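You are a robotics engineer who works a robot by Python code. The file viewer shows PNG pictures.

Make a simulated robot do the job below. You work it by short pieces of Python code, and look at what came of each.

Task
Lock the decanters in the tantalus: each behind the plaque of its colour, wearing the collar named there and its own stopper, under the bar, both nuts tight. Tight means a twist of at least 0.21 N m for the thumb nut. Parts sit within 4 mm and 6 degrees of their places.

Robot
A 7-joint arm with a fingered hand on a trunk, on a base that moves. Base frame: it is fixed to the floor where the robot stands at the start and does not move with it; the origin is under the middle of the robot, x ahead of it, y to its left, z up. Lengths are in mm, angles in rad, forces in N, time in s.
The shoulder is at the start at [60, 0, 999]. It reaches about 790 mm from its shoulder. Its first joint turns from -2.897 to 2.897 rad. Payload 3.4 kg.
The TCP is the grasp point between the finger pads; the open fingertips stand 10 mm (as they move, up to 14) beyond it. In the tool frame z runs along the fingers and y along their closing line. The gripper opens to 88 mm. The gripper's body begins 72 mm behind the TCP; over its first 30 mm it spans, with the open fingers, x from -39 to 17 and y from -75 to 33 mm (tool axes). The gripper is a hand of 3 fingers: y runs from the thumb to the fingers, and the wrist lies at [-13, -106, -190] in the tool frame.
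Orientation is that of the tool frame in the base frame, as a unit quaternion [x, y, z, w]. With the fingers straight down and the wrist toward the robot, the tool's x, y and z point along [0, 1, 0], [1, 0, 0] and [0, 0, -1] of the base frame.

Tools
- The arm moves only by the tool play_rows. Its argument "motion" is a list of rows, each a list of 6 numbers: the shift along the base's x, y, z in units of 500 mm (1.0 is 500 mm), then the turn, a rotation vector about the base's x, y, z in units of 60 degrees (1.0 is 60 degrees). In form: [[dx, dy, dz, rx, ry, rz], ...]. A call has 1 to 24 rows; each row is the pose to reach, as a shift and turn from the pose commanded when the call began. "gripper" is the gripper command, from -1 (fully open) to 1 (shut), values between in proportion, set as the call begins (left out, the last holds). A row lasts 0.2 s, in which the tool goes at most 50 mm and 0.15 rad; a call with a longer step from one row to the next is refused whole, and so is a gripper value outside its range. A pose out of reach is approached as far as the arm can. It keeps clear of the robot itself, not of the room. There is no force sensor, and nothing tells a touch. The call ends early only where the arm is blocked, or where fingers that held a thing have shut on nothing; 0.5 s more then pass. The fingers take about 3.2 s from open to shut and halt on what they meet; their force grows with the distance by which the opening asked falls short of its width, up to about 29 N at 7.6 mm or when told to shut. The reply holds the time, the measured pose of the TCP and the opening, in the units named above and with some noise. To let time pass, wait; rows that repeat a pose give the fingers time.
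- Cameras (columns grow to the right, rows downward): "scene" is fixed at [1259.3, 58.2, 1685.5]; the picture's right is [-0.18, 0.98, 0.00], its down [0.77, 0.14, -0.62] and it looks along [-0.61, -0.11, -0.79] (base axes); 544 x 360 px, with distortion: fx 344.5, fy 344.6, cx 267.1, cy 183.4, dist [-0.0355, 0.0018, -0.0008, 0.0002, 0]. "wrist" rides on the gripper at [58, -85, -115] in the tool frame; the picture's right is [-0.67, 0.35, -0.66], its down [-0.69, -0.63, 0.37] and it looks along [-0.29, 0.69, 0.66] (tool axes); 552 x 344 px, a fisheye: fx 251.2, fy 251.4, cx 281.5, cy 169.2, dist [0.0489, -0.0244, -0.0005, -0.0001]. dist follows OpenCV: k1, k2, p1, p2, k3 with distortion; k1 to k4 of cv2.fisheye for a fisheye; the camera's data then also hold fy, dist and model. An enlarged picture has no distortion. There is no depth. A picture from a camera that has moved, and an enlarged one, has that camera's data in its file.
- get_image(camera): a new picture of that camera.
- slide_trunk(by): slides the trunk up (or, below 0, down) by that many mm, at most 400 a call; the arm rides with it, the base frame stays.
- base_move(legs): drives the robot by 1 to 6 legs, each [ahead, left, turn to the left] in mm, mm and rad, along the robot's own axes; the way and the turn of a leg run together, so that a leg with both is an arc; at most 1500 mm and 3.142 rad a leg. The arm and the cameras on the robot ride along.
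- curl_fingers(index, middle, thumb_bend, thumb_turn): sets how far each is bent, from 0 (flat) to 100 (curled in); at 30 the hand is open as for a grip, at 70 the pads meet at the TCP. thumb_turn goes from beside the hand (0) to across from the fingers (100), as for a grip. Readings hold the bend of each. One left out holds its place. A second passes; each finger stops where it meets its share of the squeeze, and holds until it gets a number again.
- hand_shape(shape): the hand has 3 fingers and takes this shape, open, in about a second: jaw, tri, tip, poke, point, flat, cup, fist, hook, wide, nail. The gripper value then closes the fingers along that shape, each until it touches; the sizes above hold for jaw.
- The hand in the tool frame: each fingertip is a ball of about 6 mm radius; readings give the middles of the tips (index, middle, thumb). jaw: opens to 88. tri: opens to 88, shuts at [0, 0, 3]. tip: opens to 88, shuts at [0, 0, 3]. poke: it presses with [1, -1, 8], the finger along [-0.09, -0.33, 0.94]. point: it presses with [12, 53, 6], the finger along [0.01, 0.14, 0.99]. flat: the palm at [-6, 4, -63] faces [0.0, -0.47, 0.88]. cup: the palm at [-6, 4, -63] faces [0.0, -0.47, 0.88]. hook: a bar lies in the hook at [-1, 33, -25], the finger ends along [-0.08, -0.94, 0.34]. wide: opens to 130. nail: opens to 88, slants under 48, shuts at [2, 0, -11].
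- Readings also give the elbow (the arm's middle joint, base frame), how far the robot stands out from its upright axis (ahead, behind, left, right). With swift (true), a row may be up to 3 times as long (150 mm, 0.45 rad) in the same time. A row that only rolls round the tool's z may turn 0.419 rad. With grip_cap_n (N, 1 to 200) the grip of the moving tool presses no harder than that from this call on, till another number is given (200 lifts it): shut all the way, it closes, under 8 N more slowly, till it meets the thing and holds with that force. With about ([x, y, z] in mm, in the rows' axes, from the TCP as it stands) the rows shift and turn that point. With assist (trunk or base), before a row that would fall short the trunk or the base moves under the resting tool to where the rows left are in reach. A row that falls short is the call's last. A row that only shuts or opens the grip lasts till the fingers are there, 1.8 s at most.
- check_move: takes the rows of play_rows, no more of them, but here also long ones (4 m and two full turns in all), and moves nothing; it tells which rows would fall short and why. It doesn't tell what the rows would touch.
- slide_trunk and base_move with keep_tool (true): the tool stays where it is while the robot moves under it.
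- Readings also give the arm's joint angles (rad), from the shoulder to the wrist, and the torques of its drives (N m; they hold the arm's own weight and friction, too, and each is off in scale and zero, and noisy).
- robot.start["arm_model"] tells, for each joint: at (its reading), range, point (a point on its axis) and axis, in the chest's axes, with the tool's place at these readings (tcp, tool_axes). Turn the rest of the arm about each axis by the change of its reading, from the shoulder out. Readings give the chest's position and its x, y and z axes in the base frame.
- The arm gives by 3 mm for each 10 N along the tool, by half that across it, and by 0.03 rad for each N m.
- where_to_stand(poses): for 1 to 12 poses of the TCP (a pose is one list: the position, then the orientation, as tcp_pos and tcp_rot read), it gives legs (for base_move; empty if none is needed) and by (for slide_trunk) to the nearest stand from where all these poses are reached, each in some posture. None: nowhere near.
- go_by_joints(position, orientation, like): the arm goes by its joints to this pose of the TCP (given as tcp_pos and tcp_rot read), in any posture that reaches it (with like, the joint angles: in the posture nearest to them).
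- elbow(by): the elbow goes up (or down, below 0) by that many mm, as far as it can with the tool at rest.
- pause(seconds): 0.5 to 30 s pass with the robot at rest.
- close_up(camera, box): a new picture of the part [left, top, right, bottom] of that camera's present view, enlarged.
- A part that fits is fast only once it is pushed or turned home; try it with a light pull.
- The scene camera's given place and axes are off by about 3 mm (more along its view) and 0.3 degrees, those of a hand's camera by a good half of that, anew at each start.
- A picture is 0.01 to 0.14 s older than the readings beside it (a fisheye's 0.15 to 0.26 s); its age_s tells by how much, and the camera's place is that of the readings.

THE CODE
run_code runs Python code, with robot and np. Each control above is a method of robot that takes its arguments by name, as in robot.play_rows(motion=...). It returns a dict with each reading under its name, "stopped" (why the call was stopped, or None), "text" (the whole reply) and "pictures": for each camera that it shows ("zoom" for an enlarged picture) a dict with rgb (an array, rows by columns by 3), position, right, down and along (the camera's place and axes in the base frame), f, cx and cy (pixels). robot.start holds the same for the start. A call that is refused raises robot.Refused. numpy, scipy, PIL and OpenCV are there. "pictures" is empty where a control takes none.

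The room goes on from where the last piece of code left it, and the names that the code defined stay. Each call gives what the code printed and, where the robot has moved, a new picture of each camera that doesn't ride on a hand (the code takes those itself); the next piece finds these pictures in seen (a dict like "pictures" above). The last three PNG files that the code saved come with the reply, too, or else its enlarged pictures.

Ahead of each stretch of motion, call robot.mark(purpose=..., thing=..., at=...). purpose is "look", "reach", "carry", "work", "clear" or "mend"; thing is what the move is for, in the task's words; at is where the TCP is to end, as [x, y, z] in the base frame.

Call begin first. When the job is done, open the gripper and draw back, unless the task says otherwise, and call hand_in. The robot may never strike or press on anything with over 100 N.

Request:
begin()

```text
The code runs in /workdir/runs/start0.
time: 0.0
tcp_pos: [294.7, -258.8, 1031.4]
tcp_rot: [0.707, 0.707, 0.001, 0.0]
width: 87.5
shape: jaw
bend: [30.0, 30.0, 30.0, 97.0]
fingertips: [[5.1, 49.1, 1.4], [-8.6, 50.3, 3.0], [-0.2, -50.4, 0.9]]
joint angles: [-0.065, -0.36, -0.991, 1.977, 0.26, 0.988, -1.059]
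joint torques: [-0.57, -0.4, 2.27, -3.48, 0.36, -0.08, 0.04]
elbow: [-11.5, -33.0, 1252.3]
trunk travel left (down, up): [-472.0, 118.0]
robot x, y, heading: [2.2, 0.3, 0.001]
stands out: [358.0, 245.0, 241.0, 322.0]
chest position: [0.7, -2.1, 999.7]
chest axes: [[1.0, 0.0, 0.0008], [0.0, 1.0, -0.0001], [-0.0008, 0.0001, 1.0]]
at 0 s; pictures: scene
```

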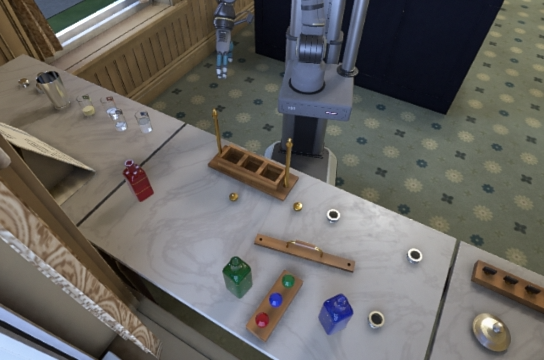

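```python
from PIL import Image
import json
print(robot.start.keys())
print(robot.start['arm_model'])
p=robot.start['pictures']['scene']
print({k:v for k,v in p.items() if k!='rgb'})
r=robot.close_up(camera='scene',box=[190,100,320,220])
print(r['text'])
print({k:(v if k!='rgb' else v.shape) for k,v in r['pictures']['zoom'].items()})
r=robot.close_up(camera='scene',box=[210,220,400,350])
r=robot.close_up(camera='scene',box=[280,180,440,290])
```

```text
dict_keys(['stopped', 'text', 'time', 'tcp_pos', 'tcp_rot', 'width', 'shape', 'bend', 'fingertips', 'joint angles', 'joint torques', 'elbow', 'trunk travel left (down, up)', 'robot x, y, heading', 'stands out', 'chest position', 'chest axes', 'pictures', 'arm_model'])
{'at': [-0.06493, -0.35901, -0.99222, 1.97798, 0.25988, 0.98698, -1.05907], 'range': [[-2.86234, 2.86234], [-1.46608, 2.05949], [-2.56563, 2.56563], [0.03491, 2.56563], [-2.86234, 2.86234], [-2.00713, 2.00713], [-3.00197, 3.00197]], 'point': [[60.7, -0.1, -153.2], [60.8, -0.1, 0.3], [33.5, -1.9, 73.5], [-10.9, -33.6, 250.7], [51.2, -117.5, 263.4], [190.1, -271.2, 222.2], [232.2, -271.2, 166.3]], 'axis': [[-0.0008, 0.0001, -1.0], [-0.065, 0.9979, 0.0002], [-0.3499, -0.023, 0.9365], [0.7469, 0.5966, 0.2936], [0.6578, -0.7275, -0.195], [0.6968, 0.4895, 0.5243], [0.6012, 0.0001, -0.7991]], 'slides': [False, False, False, False, False, False, False], 'tcp': [295.9, -258.5, 32.3], 'tool_axes': [[0.0001, 1.0, 0.0003], [1.0, -0.0001, -0.0008], [-0.0008, 0.0003, -1.0]]}
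{'position': array([1259.3,   58.2, 1685.5]), 'right': array([-0.1775,  0.9841,  0.    ]), 'down': array([ 0.7738,  0.1396, -0.6179]), 'along': array([-0.6081, -0.1097, -0.7863]), 'f': 344.5, 'cx': 267.1, 'cy': 183.4, 'fy': 344.6, 'dist': array([-0.0355,  0.0018, -0.0008,  0.0002,  0.    ]), 'model': 'radial', 'age_s': 0.037}
2.98 times; it has an f, cx and cy of its own
{'position': array([1259.3,   58.2, 1685.5]), 'right': array([-0.1775,  0.9841,  0.    ]), 'down': array([ 0.7738,  0.1396, -0.6179]), 'along': array([-0.6081, -0.1097, -0.7863]), 'f': 1026.6, 'cx': 308.3, 'cy': 249.0, 'age_s': 0.037, 'rgb': (358, 544, 3)}
at 0 s; pictures: 002_zoom.png, 003_zoom.png, 004_zoom.png
```

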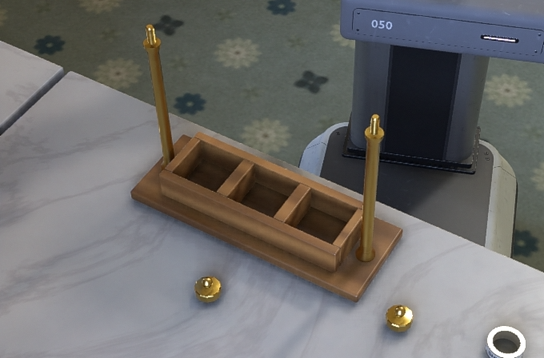

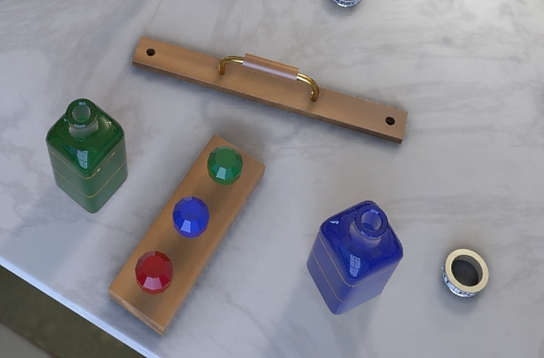

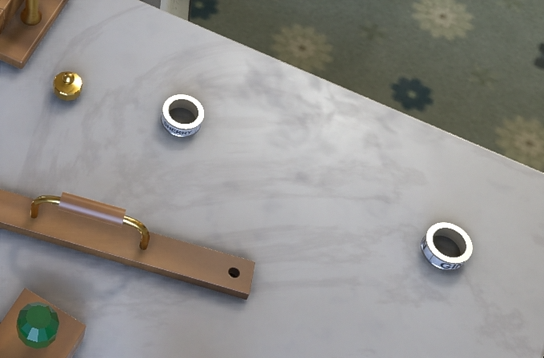

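```python
import cv2
def save(name,rgb,s=1):
    im=Image.fromarray(np.asarray(rgb).astype(np.uint8))
    if s!=1: im=im.resize((int(im.width*s),int(im.height*s)),Image.LANCZOS)
    im.save(name)
def zoom(cam,box):
    return robot.close_up(camera=cam,box=[float(b) for b in box])['pictures']['zoom']
def zc(u,v,w=45,cam='scene'):
    asp=360/544 if cam=='scene' else 344/552
    return zoom(cam,[u-w,v-w*asp,u+w,v+w*asp])
r=robot.get_image(camera='wrist'); w0=r['pictures']['wrist']
print({k:v for k,v in w0.items() if k!='rgb'})
save('w0.png',w0['rgb'],2)
zs=[zc(333,215,25),zc(414,256,25),zc(376,319,25),zc(297,207,25)]
save('c.png',np.vstack([np.hstack([z['rgb'][:350,:540] for z in zs[:2]]),np.hstack([z['rgb'][:350,:540] for z in zs[2:]])]))
save('s.png',p['rgb'],2.5)
```

```text
{'position': array([ 208.1, -199.2, 1146.4]), 'right': array([ 0.3477, -0.6698,  0.6561]), 'down': array([-0.6293, -0.6854, -0.3664]), 'along': array([ 0.6951, -0.2855, -0.6598]), 'f': 251.2, 'cx': 281.5, 'cy': 169.2, 'fy': 251.4, 'dist': array([ 0.0489, -0.0244, -0.0005, -0.0001]), 'model': 'fisheye', 'age_s': 0.204}
at 0 s; pictures: w0.png, c.png, s.png
```

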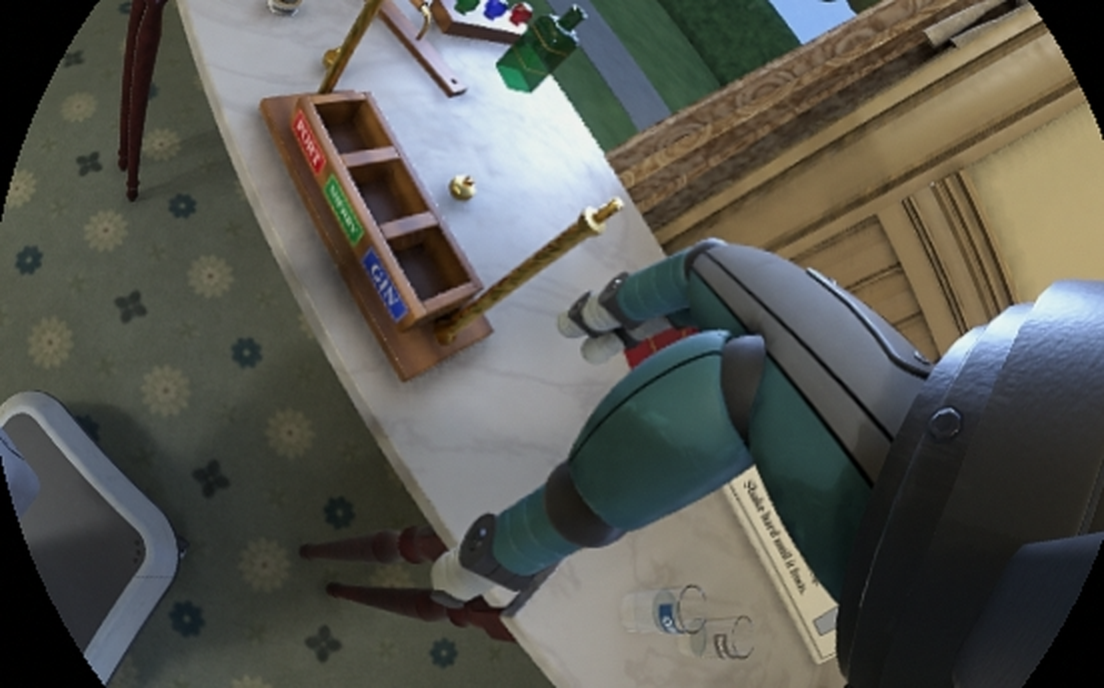

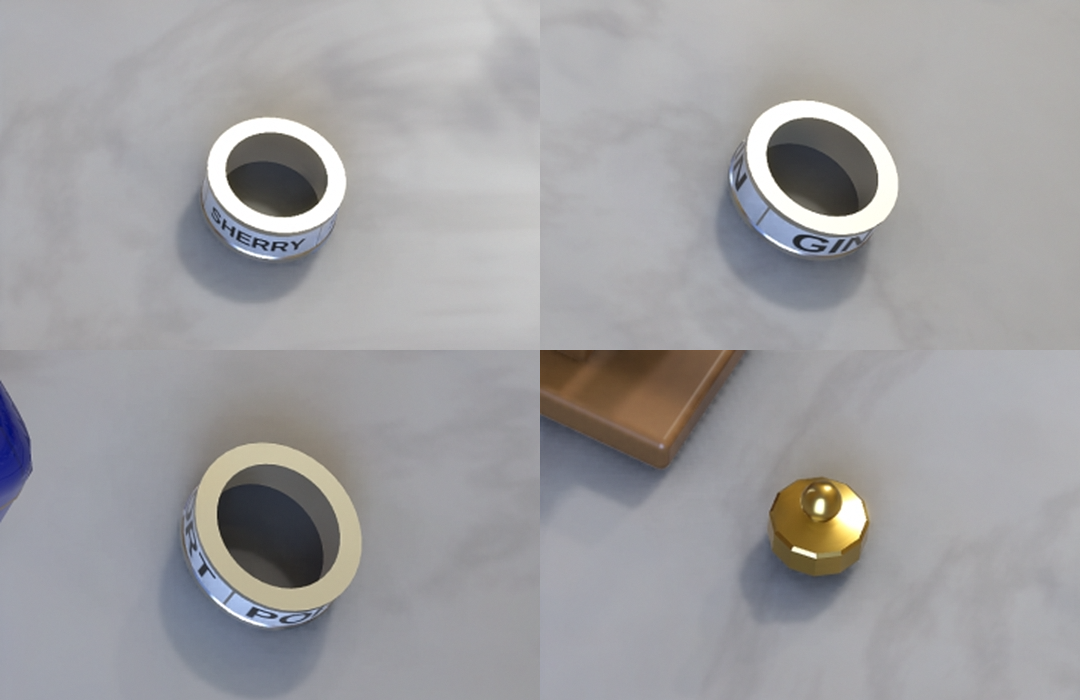

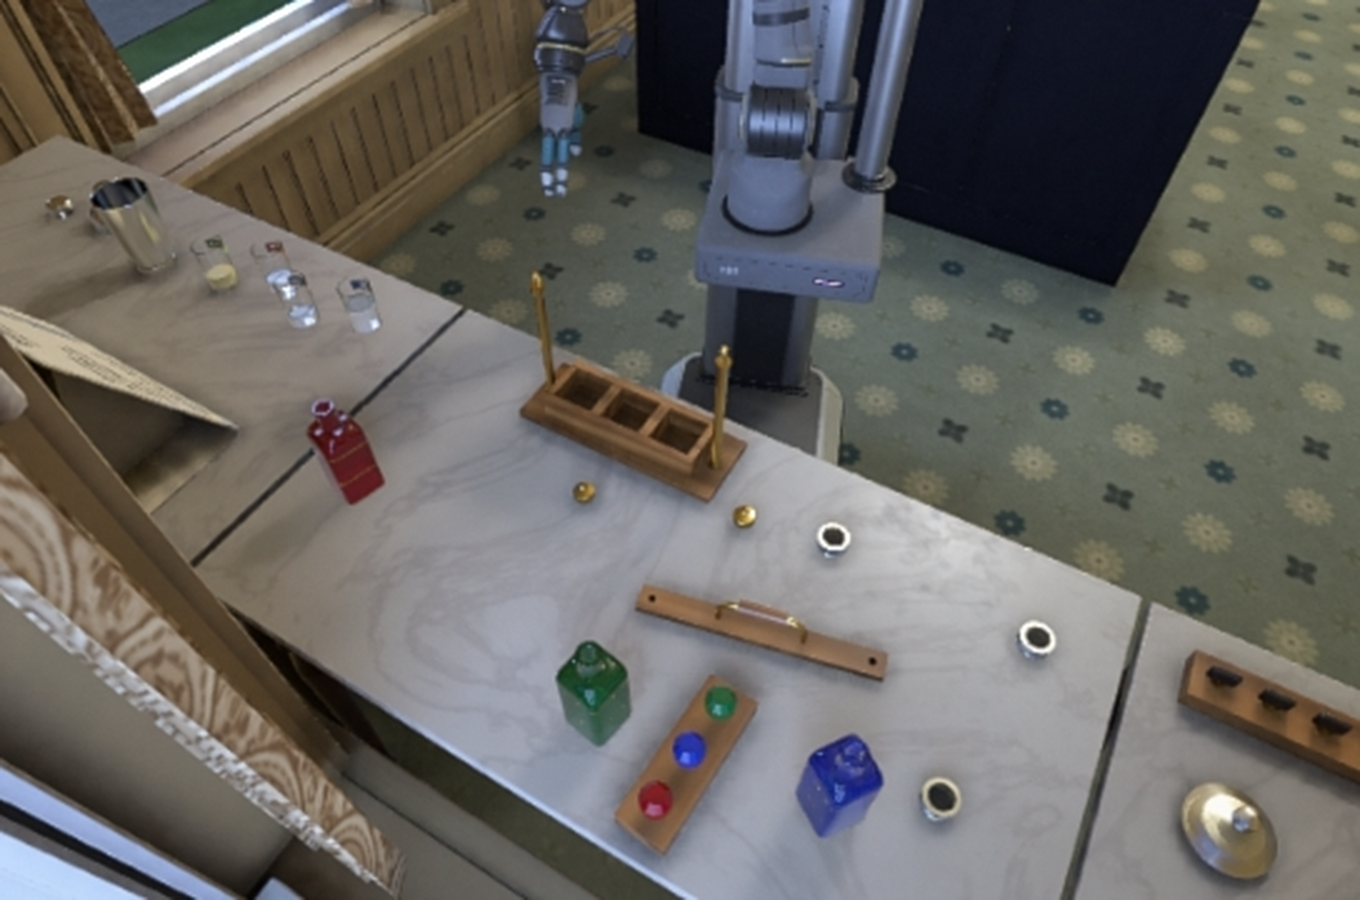

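```python
def ray(P,u,v):
    f=P['f'];fy=P.get('fy',f)
    K=np.array([[f,0,P['cx']],[0,fy,P['cy']],[0,0,1.]])
    pt=np.array([[[u,v]]],float)
    m=P.get('model')
    if m=='fisheye': x,y=cv2.fisheye.undistortPoints(pt,K,np.array(P['dist'],float))[0,0]
    elif m=='radial': x,y=cv2.undistortPoints(pt,K,np.array(P['dist'],float))[0,0]
    else: x,y=(u-P['cx'])/f,(v-P['cy'])/fy
    d=x*np.array(P['right'])+y*np.array(P['down'])+np.array(P['along'])
    return np.array(P['position'],float),d/np.linalg.norm(d)
def proj(P,X):
    X=np.atleast_2d(np.array(X,float))-np.array(P['position'])
    c=np.stack([X@np.array(P['right']),X@np.array(P['down']),X@np.array(P['along'])],1)
    f=P['f'];fy=P.get('fy',f)
    K=np.array([[f,0,P['cx']],[0,fy,P['cy']],[0,0,1.]])
    m=P.get('model')
    if m=='fisheye': return cv2.fisheye.projectPoints(c[None],np.zeros(3),np.zeros(3),K,np.array(P['dist'],float))[0][0]
    if m=='radial': return cv2.projectPoints(c,np.zeros(3),np.zeros(3),K,np.array(P['dist'],float))[0][:,0]
    return np.stack([P['cx']+f*c[:,0]/c[:,2],P['cy']+fy*c[:,1]/c[:,2]],1)
def onz(P,u,v,z):
    o,d=ray(P,u,v); return o+d*(z-o[2])/d[2]
def tri(*obs):
    A=np.zeros((3,3));b=np.zeros(3);R=[]
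    for P,u,v in obs:
        o,d=ray(P,u,v);M=np.eye(3)-np.outer(d,d);A+=M;b+=M@o;R.append((o,M))
    X=np.linalg.solve(A,b)
    return X,[round(float(np.linalg.norm(M@(X-o))),1) for o,M in R]
def grid(name,P,s=2,step=50,pts=None):
    im=cv2.resize(np.asarray(P['rgb']).astype(np.uint8),None,fx=s,fy=s,interpolation=cv2.INTER_CUBIC)
    im=np.ascontiguousarray(im)
    if pts is not None:
        for q in proj(P,pts):
            c=(int(round((q[0]+.5)*s-.5)),int(round((q[1]+.5)*s-.5)))
            cv2.circle(im,c,1,(255,0,255),-1)
    Image.fromarray(im).save(name)
np.set_printoptions(precision=1,suppress=True,linewidth=150)
wt=zoom('wrist',[120,30,320,200])
st=zoom('scene',[195,105,315,205])
grid('wt.png',wt);grid('st.png',st)
wf=zoom('wrist',[120,0,310,80]);grid('wf.png',wf)
for z in (wt,st,wf): print({k:(v if k!='rgb' else v.shape) for k,v in z.items()})
```

```text
{'position': array([ 208.1, -199.2, 1146.4]), 'right': array([ 0.3, -0.7,  0.7]), 'down': array([-0.6, -0.7, -0.4]), 'along': array([ 0.7, -0.3, -0.7]), 'f': 552.6, 'cx': 457.9, 'cy': 434.1, 'age_s': 0.204, 'rgb': (552, 552, 3)}
{'position': array([1259.3,   58.2, 1685.5]), 'right': array([-0.2,  1. ,  0. ]), 'down': array([ 0.8,  0.1, -0.6]), 'along': array([-0.6, -0.1, -0.8]), 'f': 1232.2, 'cx': 315.4, 'cy': 281.0, 'age_s': 0.037, 'rgb': (358, 544, 3)}
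{'position': array([ 208.1, -199.2, 1146.4]), 'right': array([ 0.3, -0.7,  0.7]), 'down': array([-0.6, -0.7, -0.4]), 'along': array([ 0.7, -0.3, -0.7]), 'f': 541.4, 'cx': 480.4, 'cy': 627.4, 'age_s': 0.204, 'rgb': (552, 552, 3)}
at 0 s; pictures: wt.png, st.png, wf.png
```

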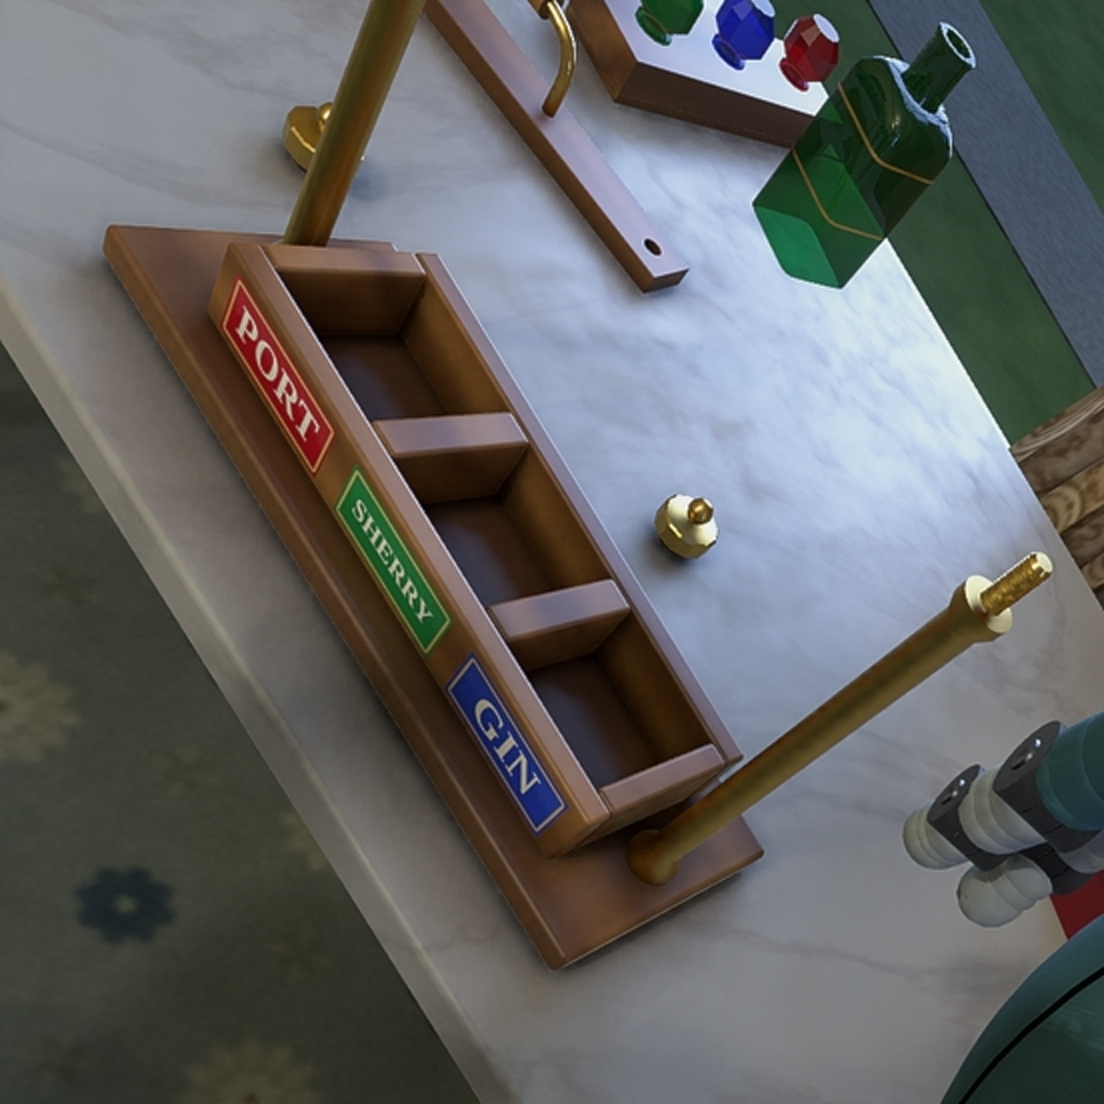

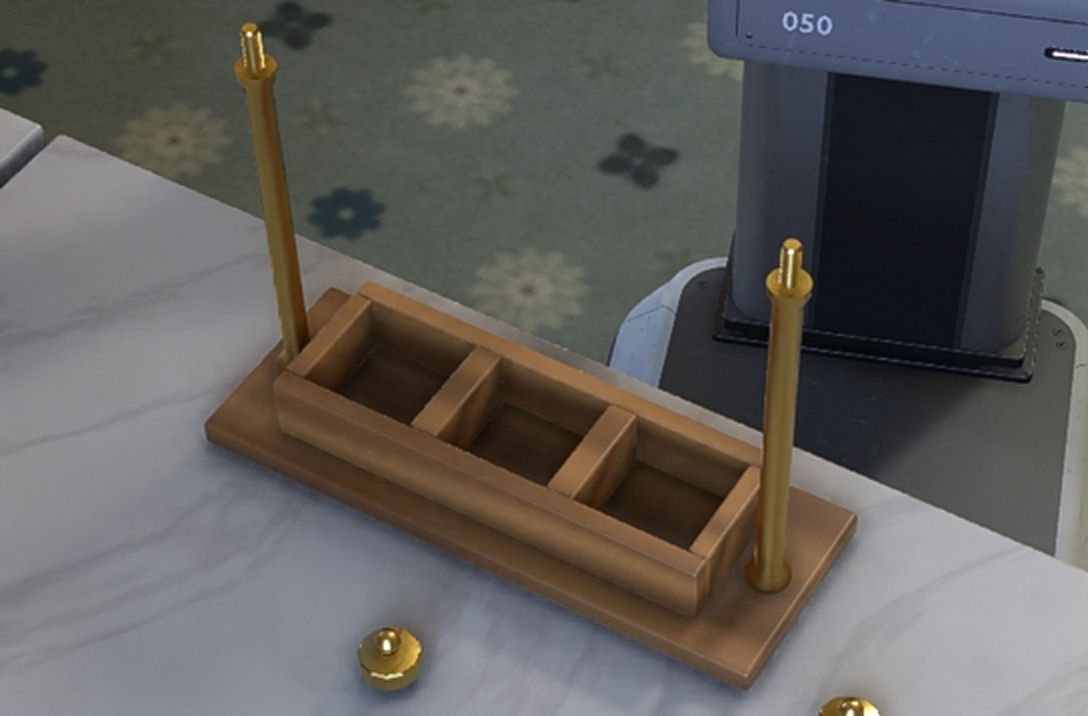

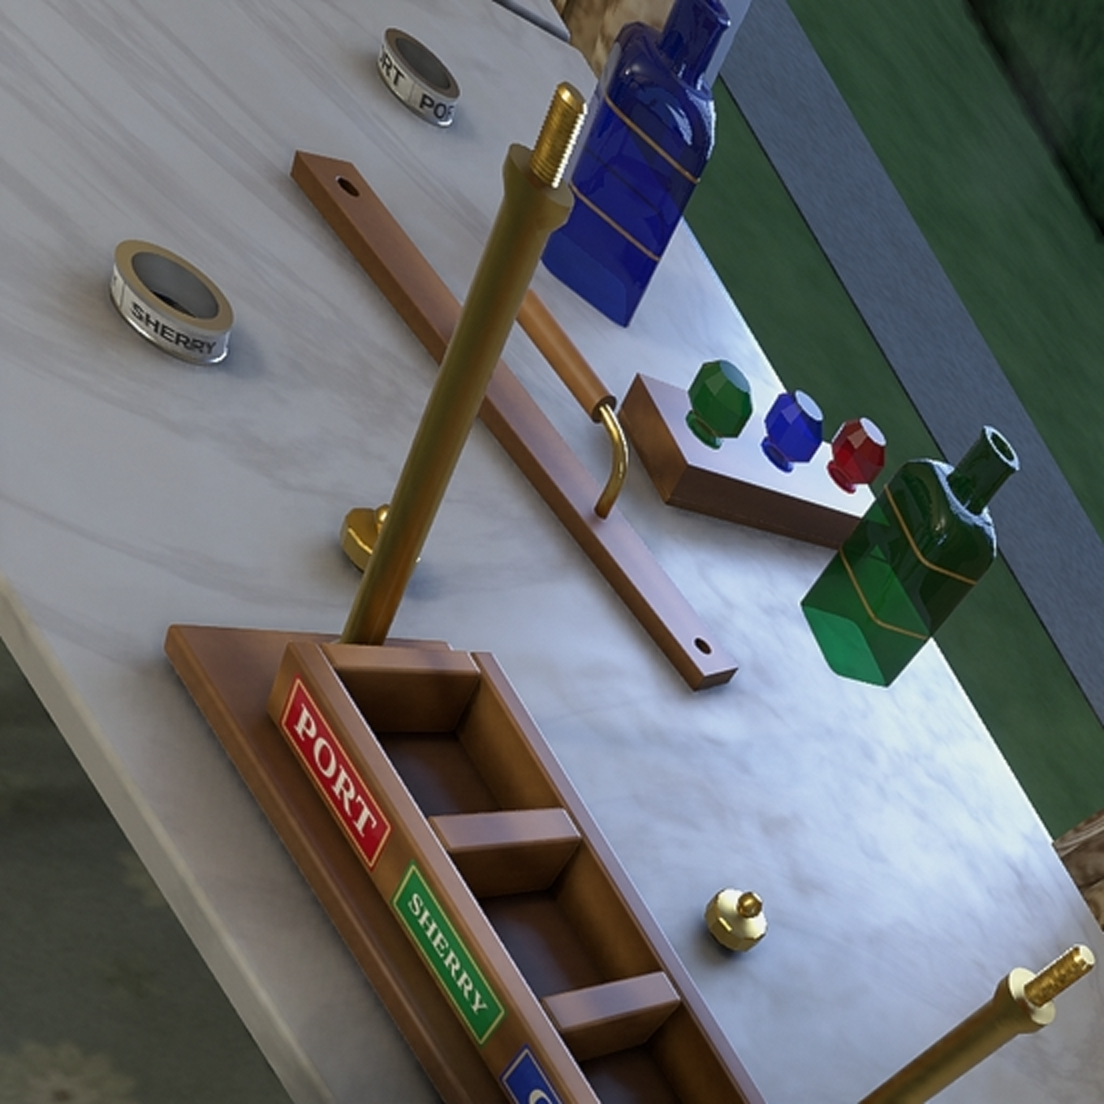

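```python
def h(P,u,v,s=2): return (P,(u+.5)/s-.5,(v+.5)/s-.5)
print('postR',tri(h(wt,1041,565),h(st,249,29)))
print('postL',tri(h(wf,570,92),h(st,792,244)))
print('shR',tri(h(wt,989,604),h(st,255,66)))
print('shL',tri(h(wf,543,180),h(st,789,281)))
print('nut1',tri(h(wt,700,511),h(st,388,641)))
print('nr',tri(h(wt,555,957),h(st,332,288)))
print('fr',tri(h(wt,762,848),h(st,206,427)))
print('nl',tri(h(wt,108,228),h(st,856,515)))
print('wall nr',tri(h(wt,600,825),h(st,367,282)))
print('wall fr',tri(h(wt,742,757),h(st,275,381)))
print('wall fl',tri(h(wt,436,254),h(st,698,571)))
sb=zoom('scene',[210,220,400,350]);grid('sb.png',sb)
sr=zc(137,180,40);grid('sr.png',sr)
sg=zc(237,276,40);grid('sg.png',sg)
```

```text
postR (array([ 476.1, -249.2, 1002.7]), [1.1, 1.1])
postL (array([ 563.2,   -2.5, 1002.8]), [0.8, 0.8])
shR (array([ 476.3, -249.1,  982.7]), [1.2, 1.2])
shL (array([563.3,  -3.4, 981.8]), [0.1, 0.1])
nut1 (array([ 637.6, -164.2,  800.1]), [0.1, 0.1])
nr (array([ 418.4, -247.5,  788.7]), [0.3, 0.3])
fr (array([ 522.1, -284. ,  791.1]), [0.7, 0.7])
nl (array([518.9,  32.4, 788.8]), [0.5, 0.5])
wall nr (array([ 446.1, -222.2,  825.8]), [2.7, 2.7])
wall fr (array([ 517.8, -246.9,  826.5]), [1.0, 1.0])
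wall fl (array([594.3, -31.9, 826.2]), [0.2, 0.2])
at 0 s; pictures: sb.png, sr.png, sg.png
```

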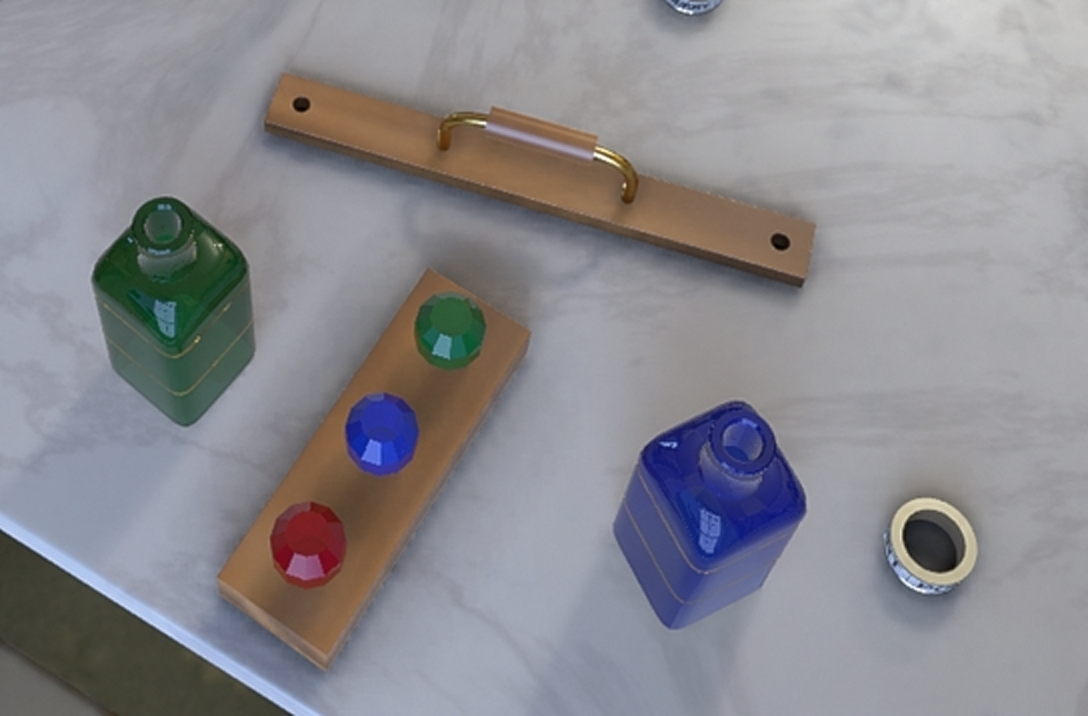

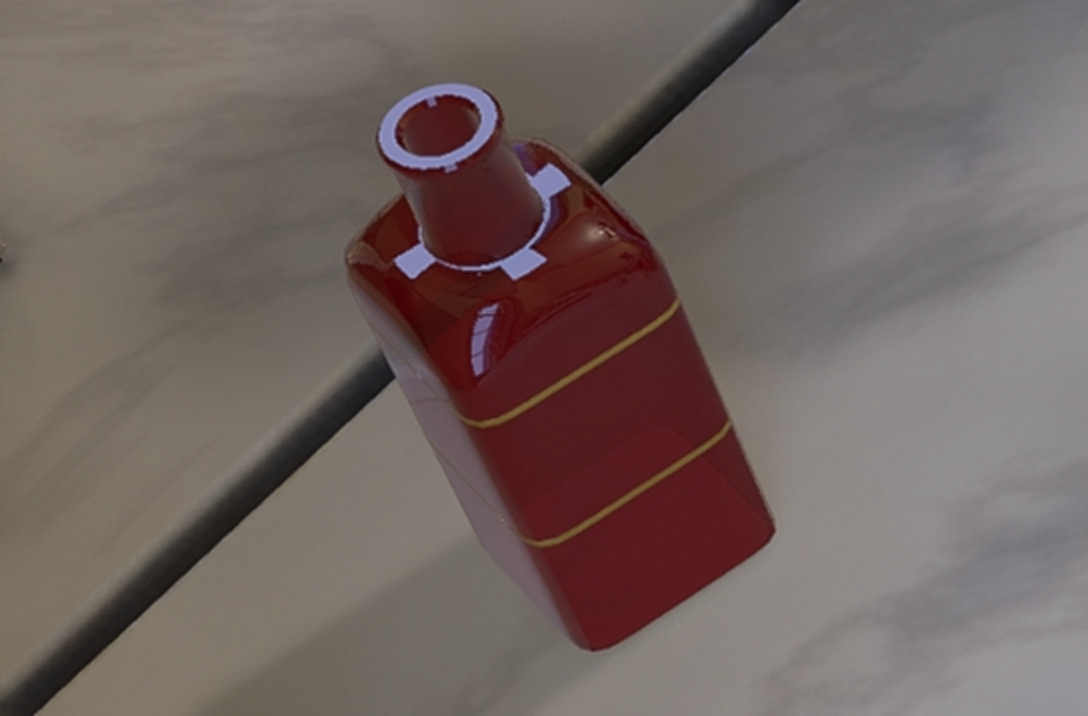

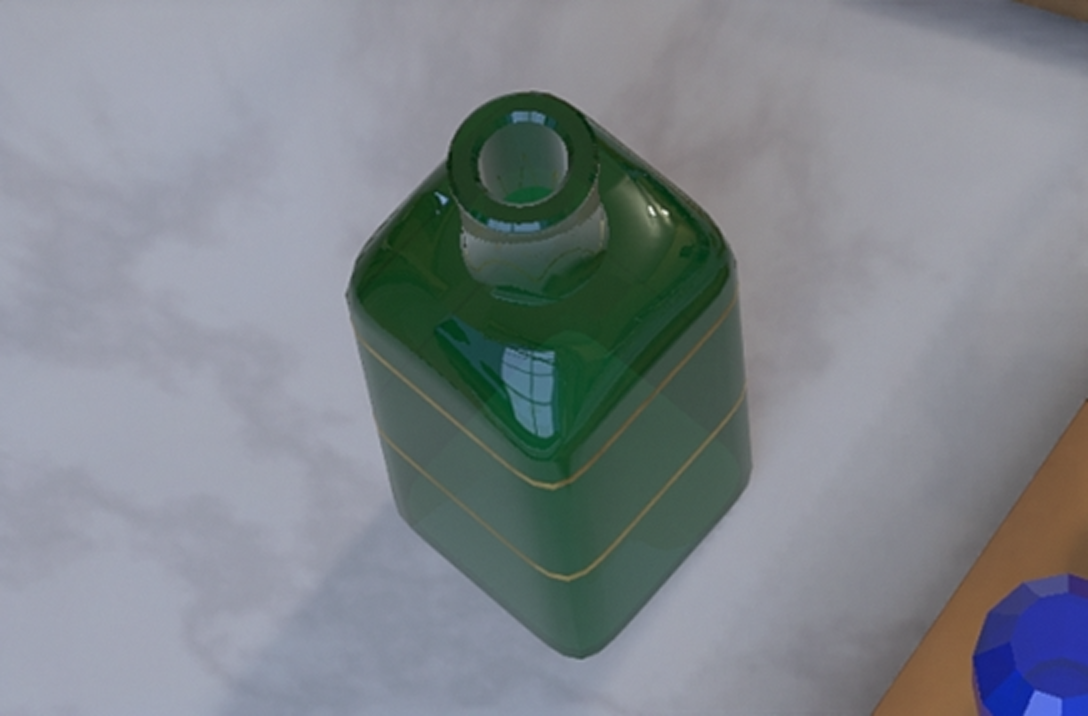

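```python
def zat(cam,X,w=20,P=None):
    if cam=='scene': P=p
    elif P is None: P=robot.get_image(camera='wrist')['pictures']['wrist']
    u,v=proj(P,X)[0]
    W,H=(544,360) if cam=='scene' else (552,344)
    a=w if cam=='wrist' else w*360/544
    box=[max(0,u-w),max(0,v-a),min(W,u+w),min(H,v+a)]
    return zoom(cam,box)
print('green top',tri(h(wf,1000,449),h(sb,163,226)))
print('bar holeR',tri(h(wf,703,645),h(sb,301,104)))
print('bar holeL',tri(h(wf,348,186),h(sb,780,242)))
print('stop red top',tri(h(wf,872,431),h(sb,309,533)))
print('stop blue top',tri(h(wf,808,406),h(sb,382,423)))
print('stop green top',tri(h(wf,736,377),h(sb,451,319)))
print('rack corner',tri(h(wf,638,375),h(sb,531,330)),tri(h(wf,686,462),h(sb,429,268)))
print('green bottom',tri(h(wf,802,603),h(sb,255,355)))
a=zat('wrist',[860,-110,850],25,w0);grid('a.png',a)
b=zat('wrist',[637,-164,790],12,w0);grid('b.png',b)
c=zat('wrist',[476,-249,990],16,w0);grid('c.png',c)
wg,wn,wp=a,b,c
```

```text
green top (array([918.9, -78.9, 926.9]), [1.2, 1.2])
bar holeR (array([774.4, -47.4, 789.4]), [0.8, 0.8])
bar holeL (array([807.8, 211.8, 787.6]), [1.6, 1.6])
stop red top (array([1011. ,    3.3,  841.7]), [1.7, 1.7])
stop blue top (array([956.7,  26.9, 840.8]), [1.7, 1.7])
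stop green top (array([902.1,  50.5, 840.8]), [1.2, 1.2])
rack corner (array([885.2,  89.4, 803.9]), [1.0, 1.0]) (array([862.1,  36. , 804.6]), [1.7, 1.7])
green bottom (array([912. , -44.6, 778. ]), [0.9, 0.9])
at 0 s; pictures: a.png, b.png, c.png
```

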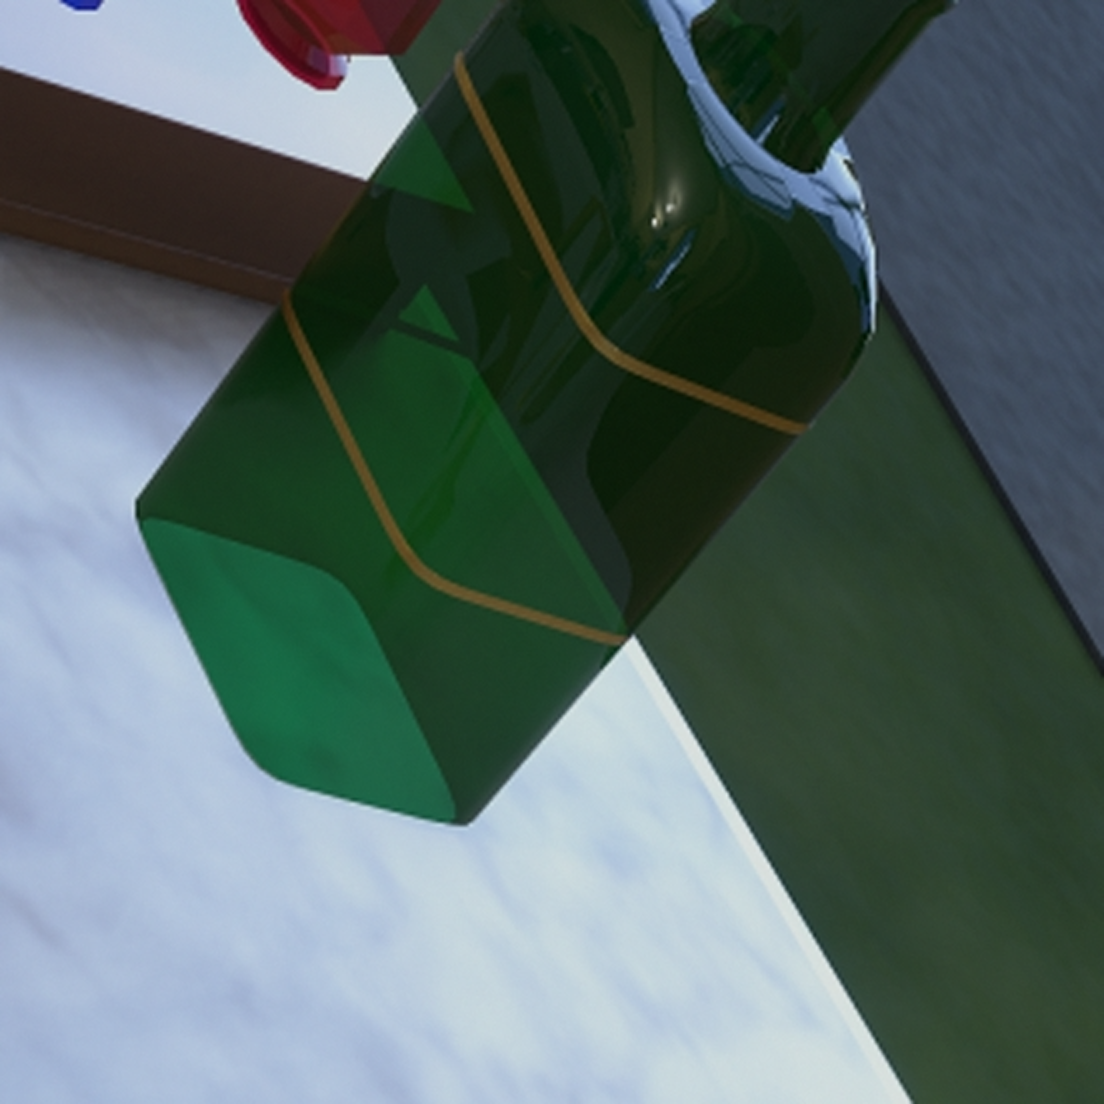

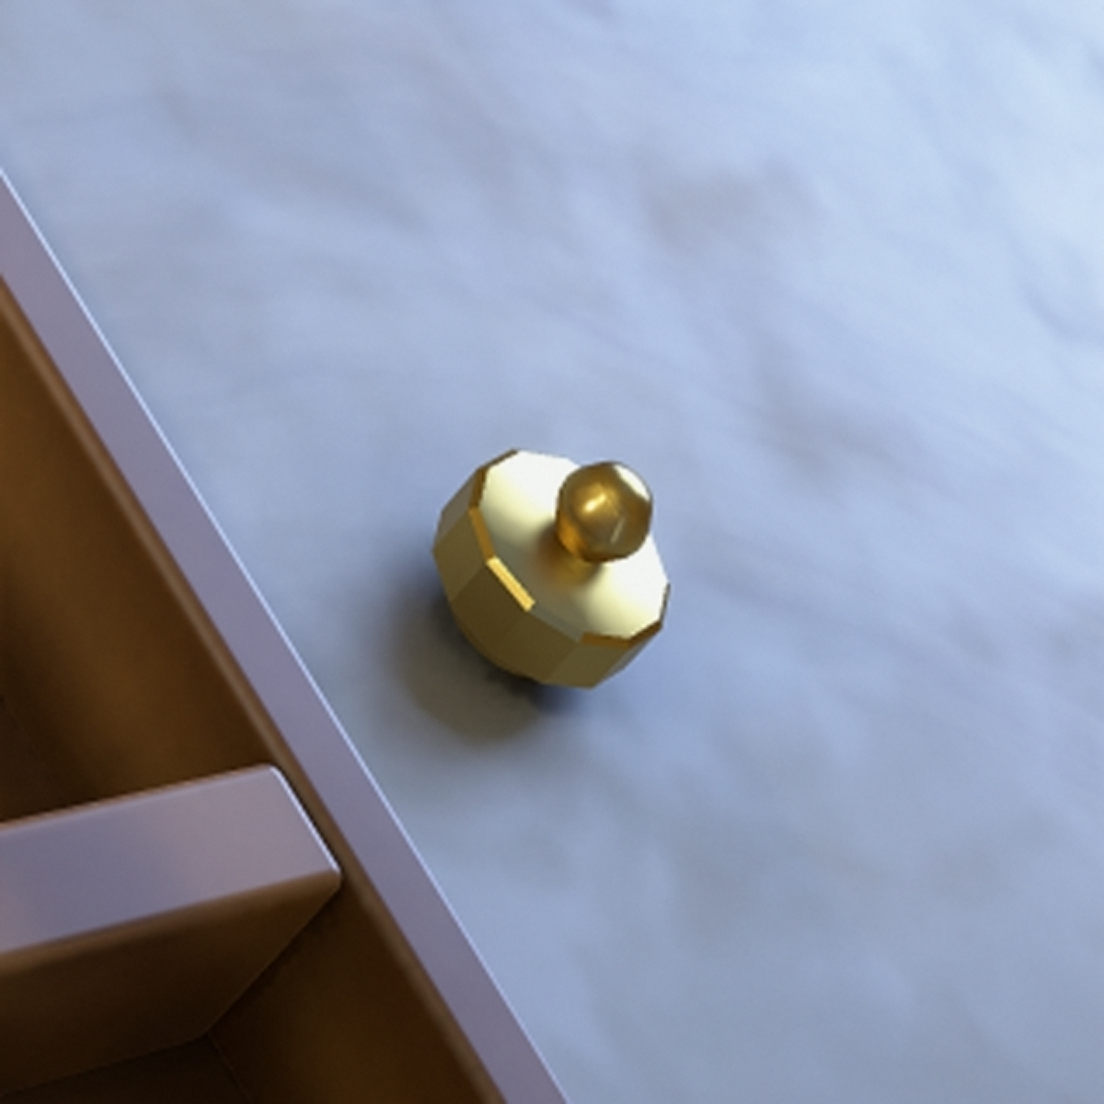

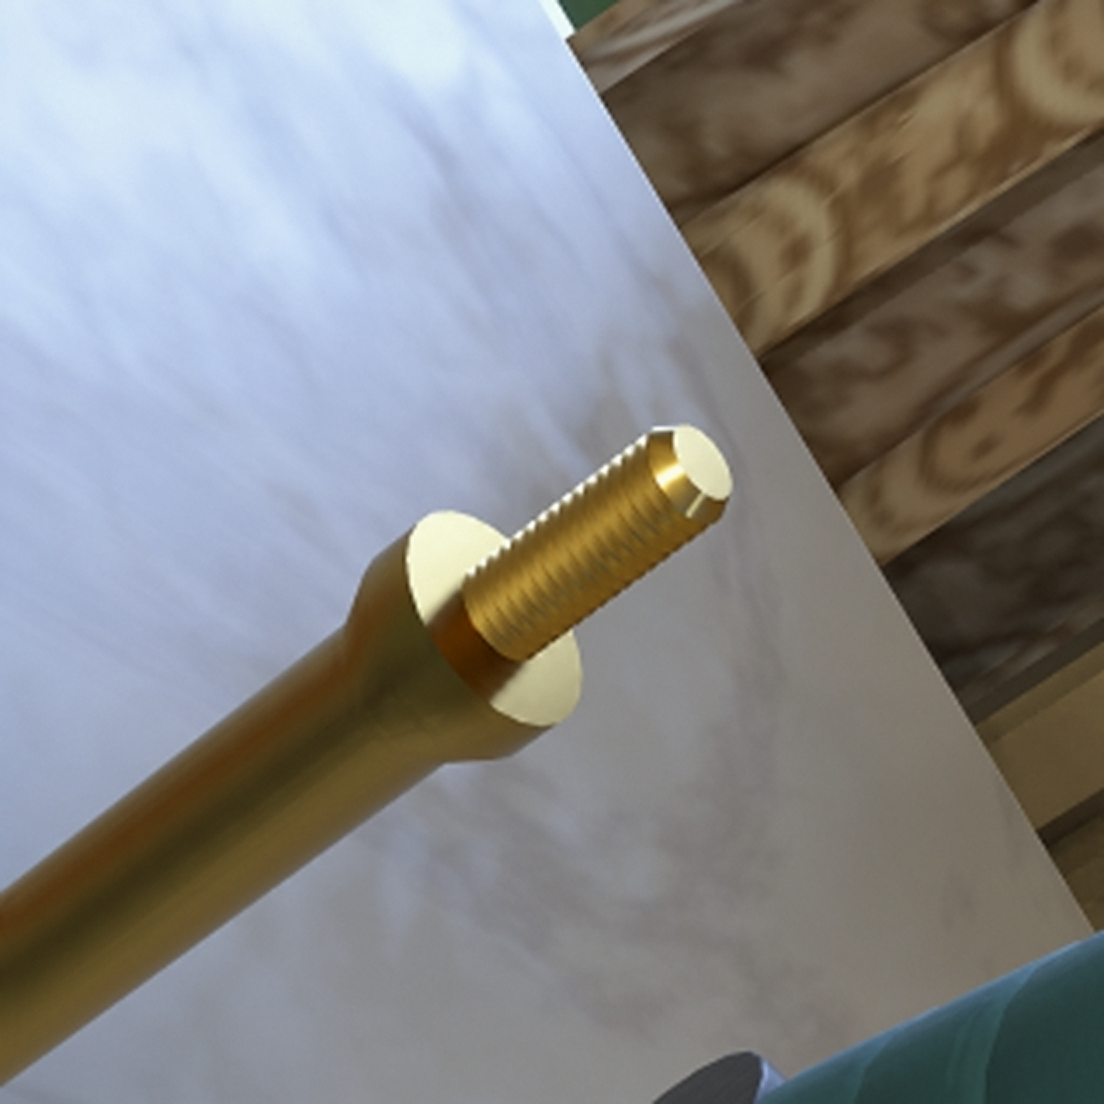

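```python
def plane(P,O,ex,ey,hw,hh,sc,step=10,lab=True):
    # image right = ex, image up = ey
    O=np.array(O,float);ex=np.array(ex,float);ey=np.array(ey,float)
    W=int(2*hw*sc);H=int(2*hh*sc)
    a=(np.arange(W)+.5)/sc-hw;b=hh-(np.arange(H)+.5)/sc
    A,B=np.meshgrid(a,b)
    X=O+A[...,None]*ex+B[...,None]*ey
    uv=proj(P,X.reshape(-1,3)).reshape(H,W,2).astype(np.float32)
    im=cv2.remap(np.asarray(P['rgb']).astype(np.uint8),uv[...,0],uv[...,1],cv2.INTER_CUBIC)
    if step:
        ov=im.copy()
        for t in np.arange(-(hw//step)*step,hw+1e-6,step):
            x=int((t+hw)*sc);cv2.line(ov,(x,0),(x,H),(0,255,255) if t else (255,0,255),1)
        for t in np.arange(-(hh//step)*step,hh+1e-6,step):
            y=int((hh-t)*sc);cv2.line(ov,(0,y),(W,y),(0,255,255) if t else (255,0,255),1)
        im=cv2.addWeighted(ov,.35,im,.65,0)
        if lab:
            for t in np.arange(-(hw//step)*step,hw+1e-6,step):
                cv2.putText(im,'%g'%t,(int((t+hw)*sc)+1,10),0,.33,(255,255,0),1)
            for t in np.arange(-(hh//step)*step,hh+1e-6,step):
                cv2.putText(im,'%g'%t,(0,int((hh-t)*sc)-1),0,.33,(255,255,0),1)
    return im
def top(P,O,hw,hh,sc,yaw=0,step=10):
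    # up = heading yaw, right = to its right
    c,s=np.cos(yaw),np.sin(yaw)
    return plane(P,O,[s,-c,0],[c,s,0],hw,hh,sc,step)
TY=np.arctan2(-87.1,246.3);print(np.degrees(TY))
TC=np.array([519.7,-126.1,826.])
save('a.png',np.vstack([top(wt,TC,130,50,5,TY),top(st,TC,130,50,5,TY)]))
save('b.png',top(p,[600,0,776],750,600,.85,0,100))
z=zoom('scene',[250,0,400,200]);grid('c.png',z);srob=z
```

```text
-19.475314727020795
at 0 s; pictures: a.png, b.png, c.png
```

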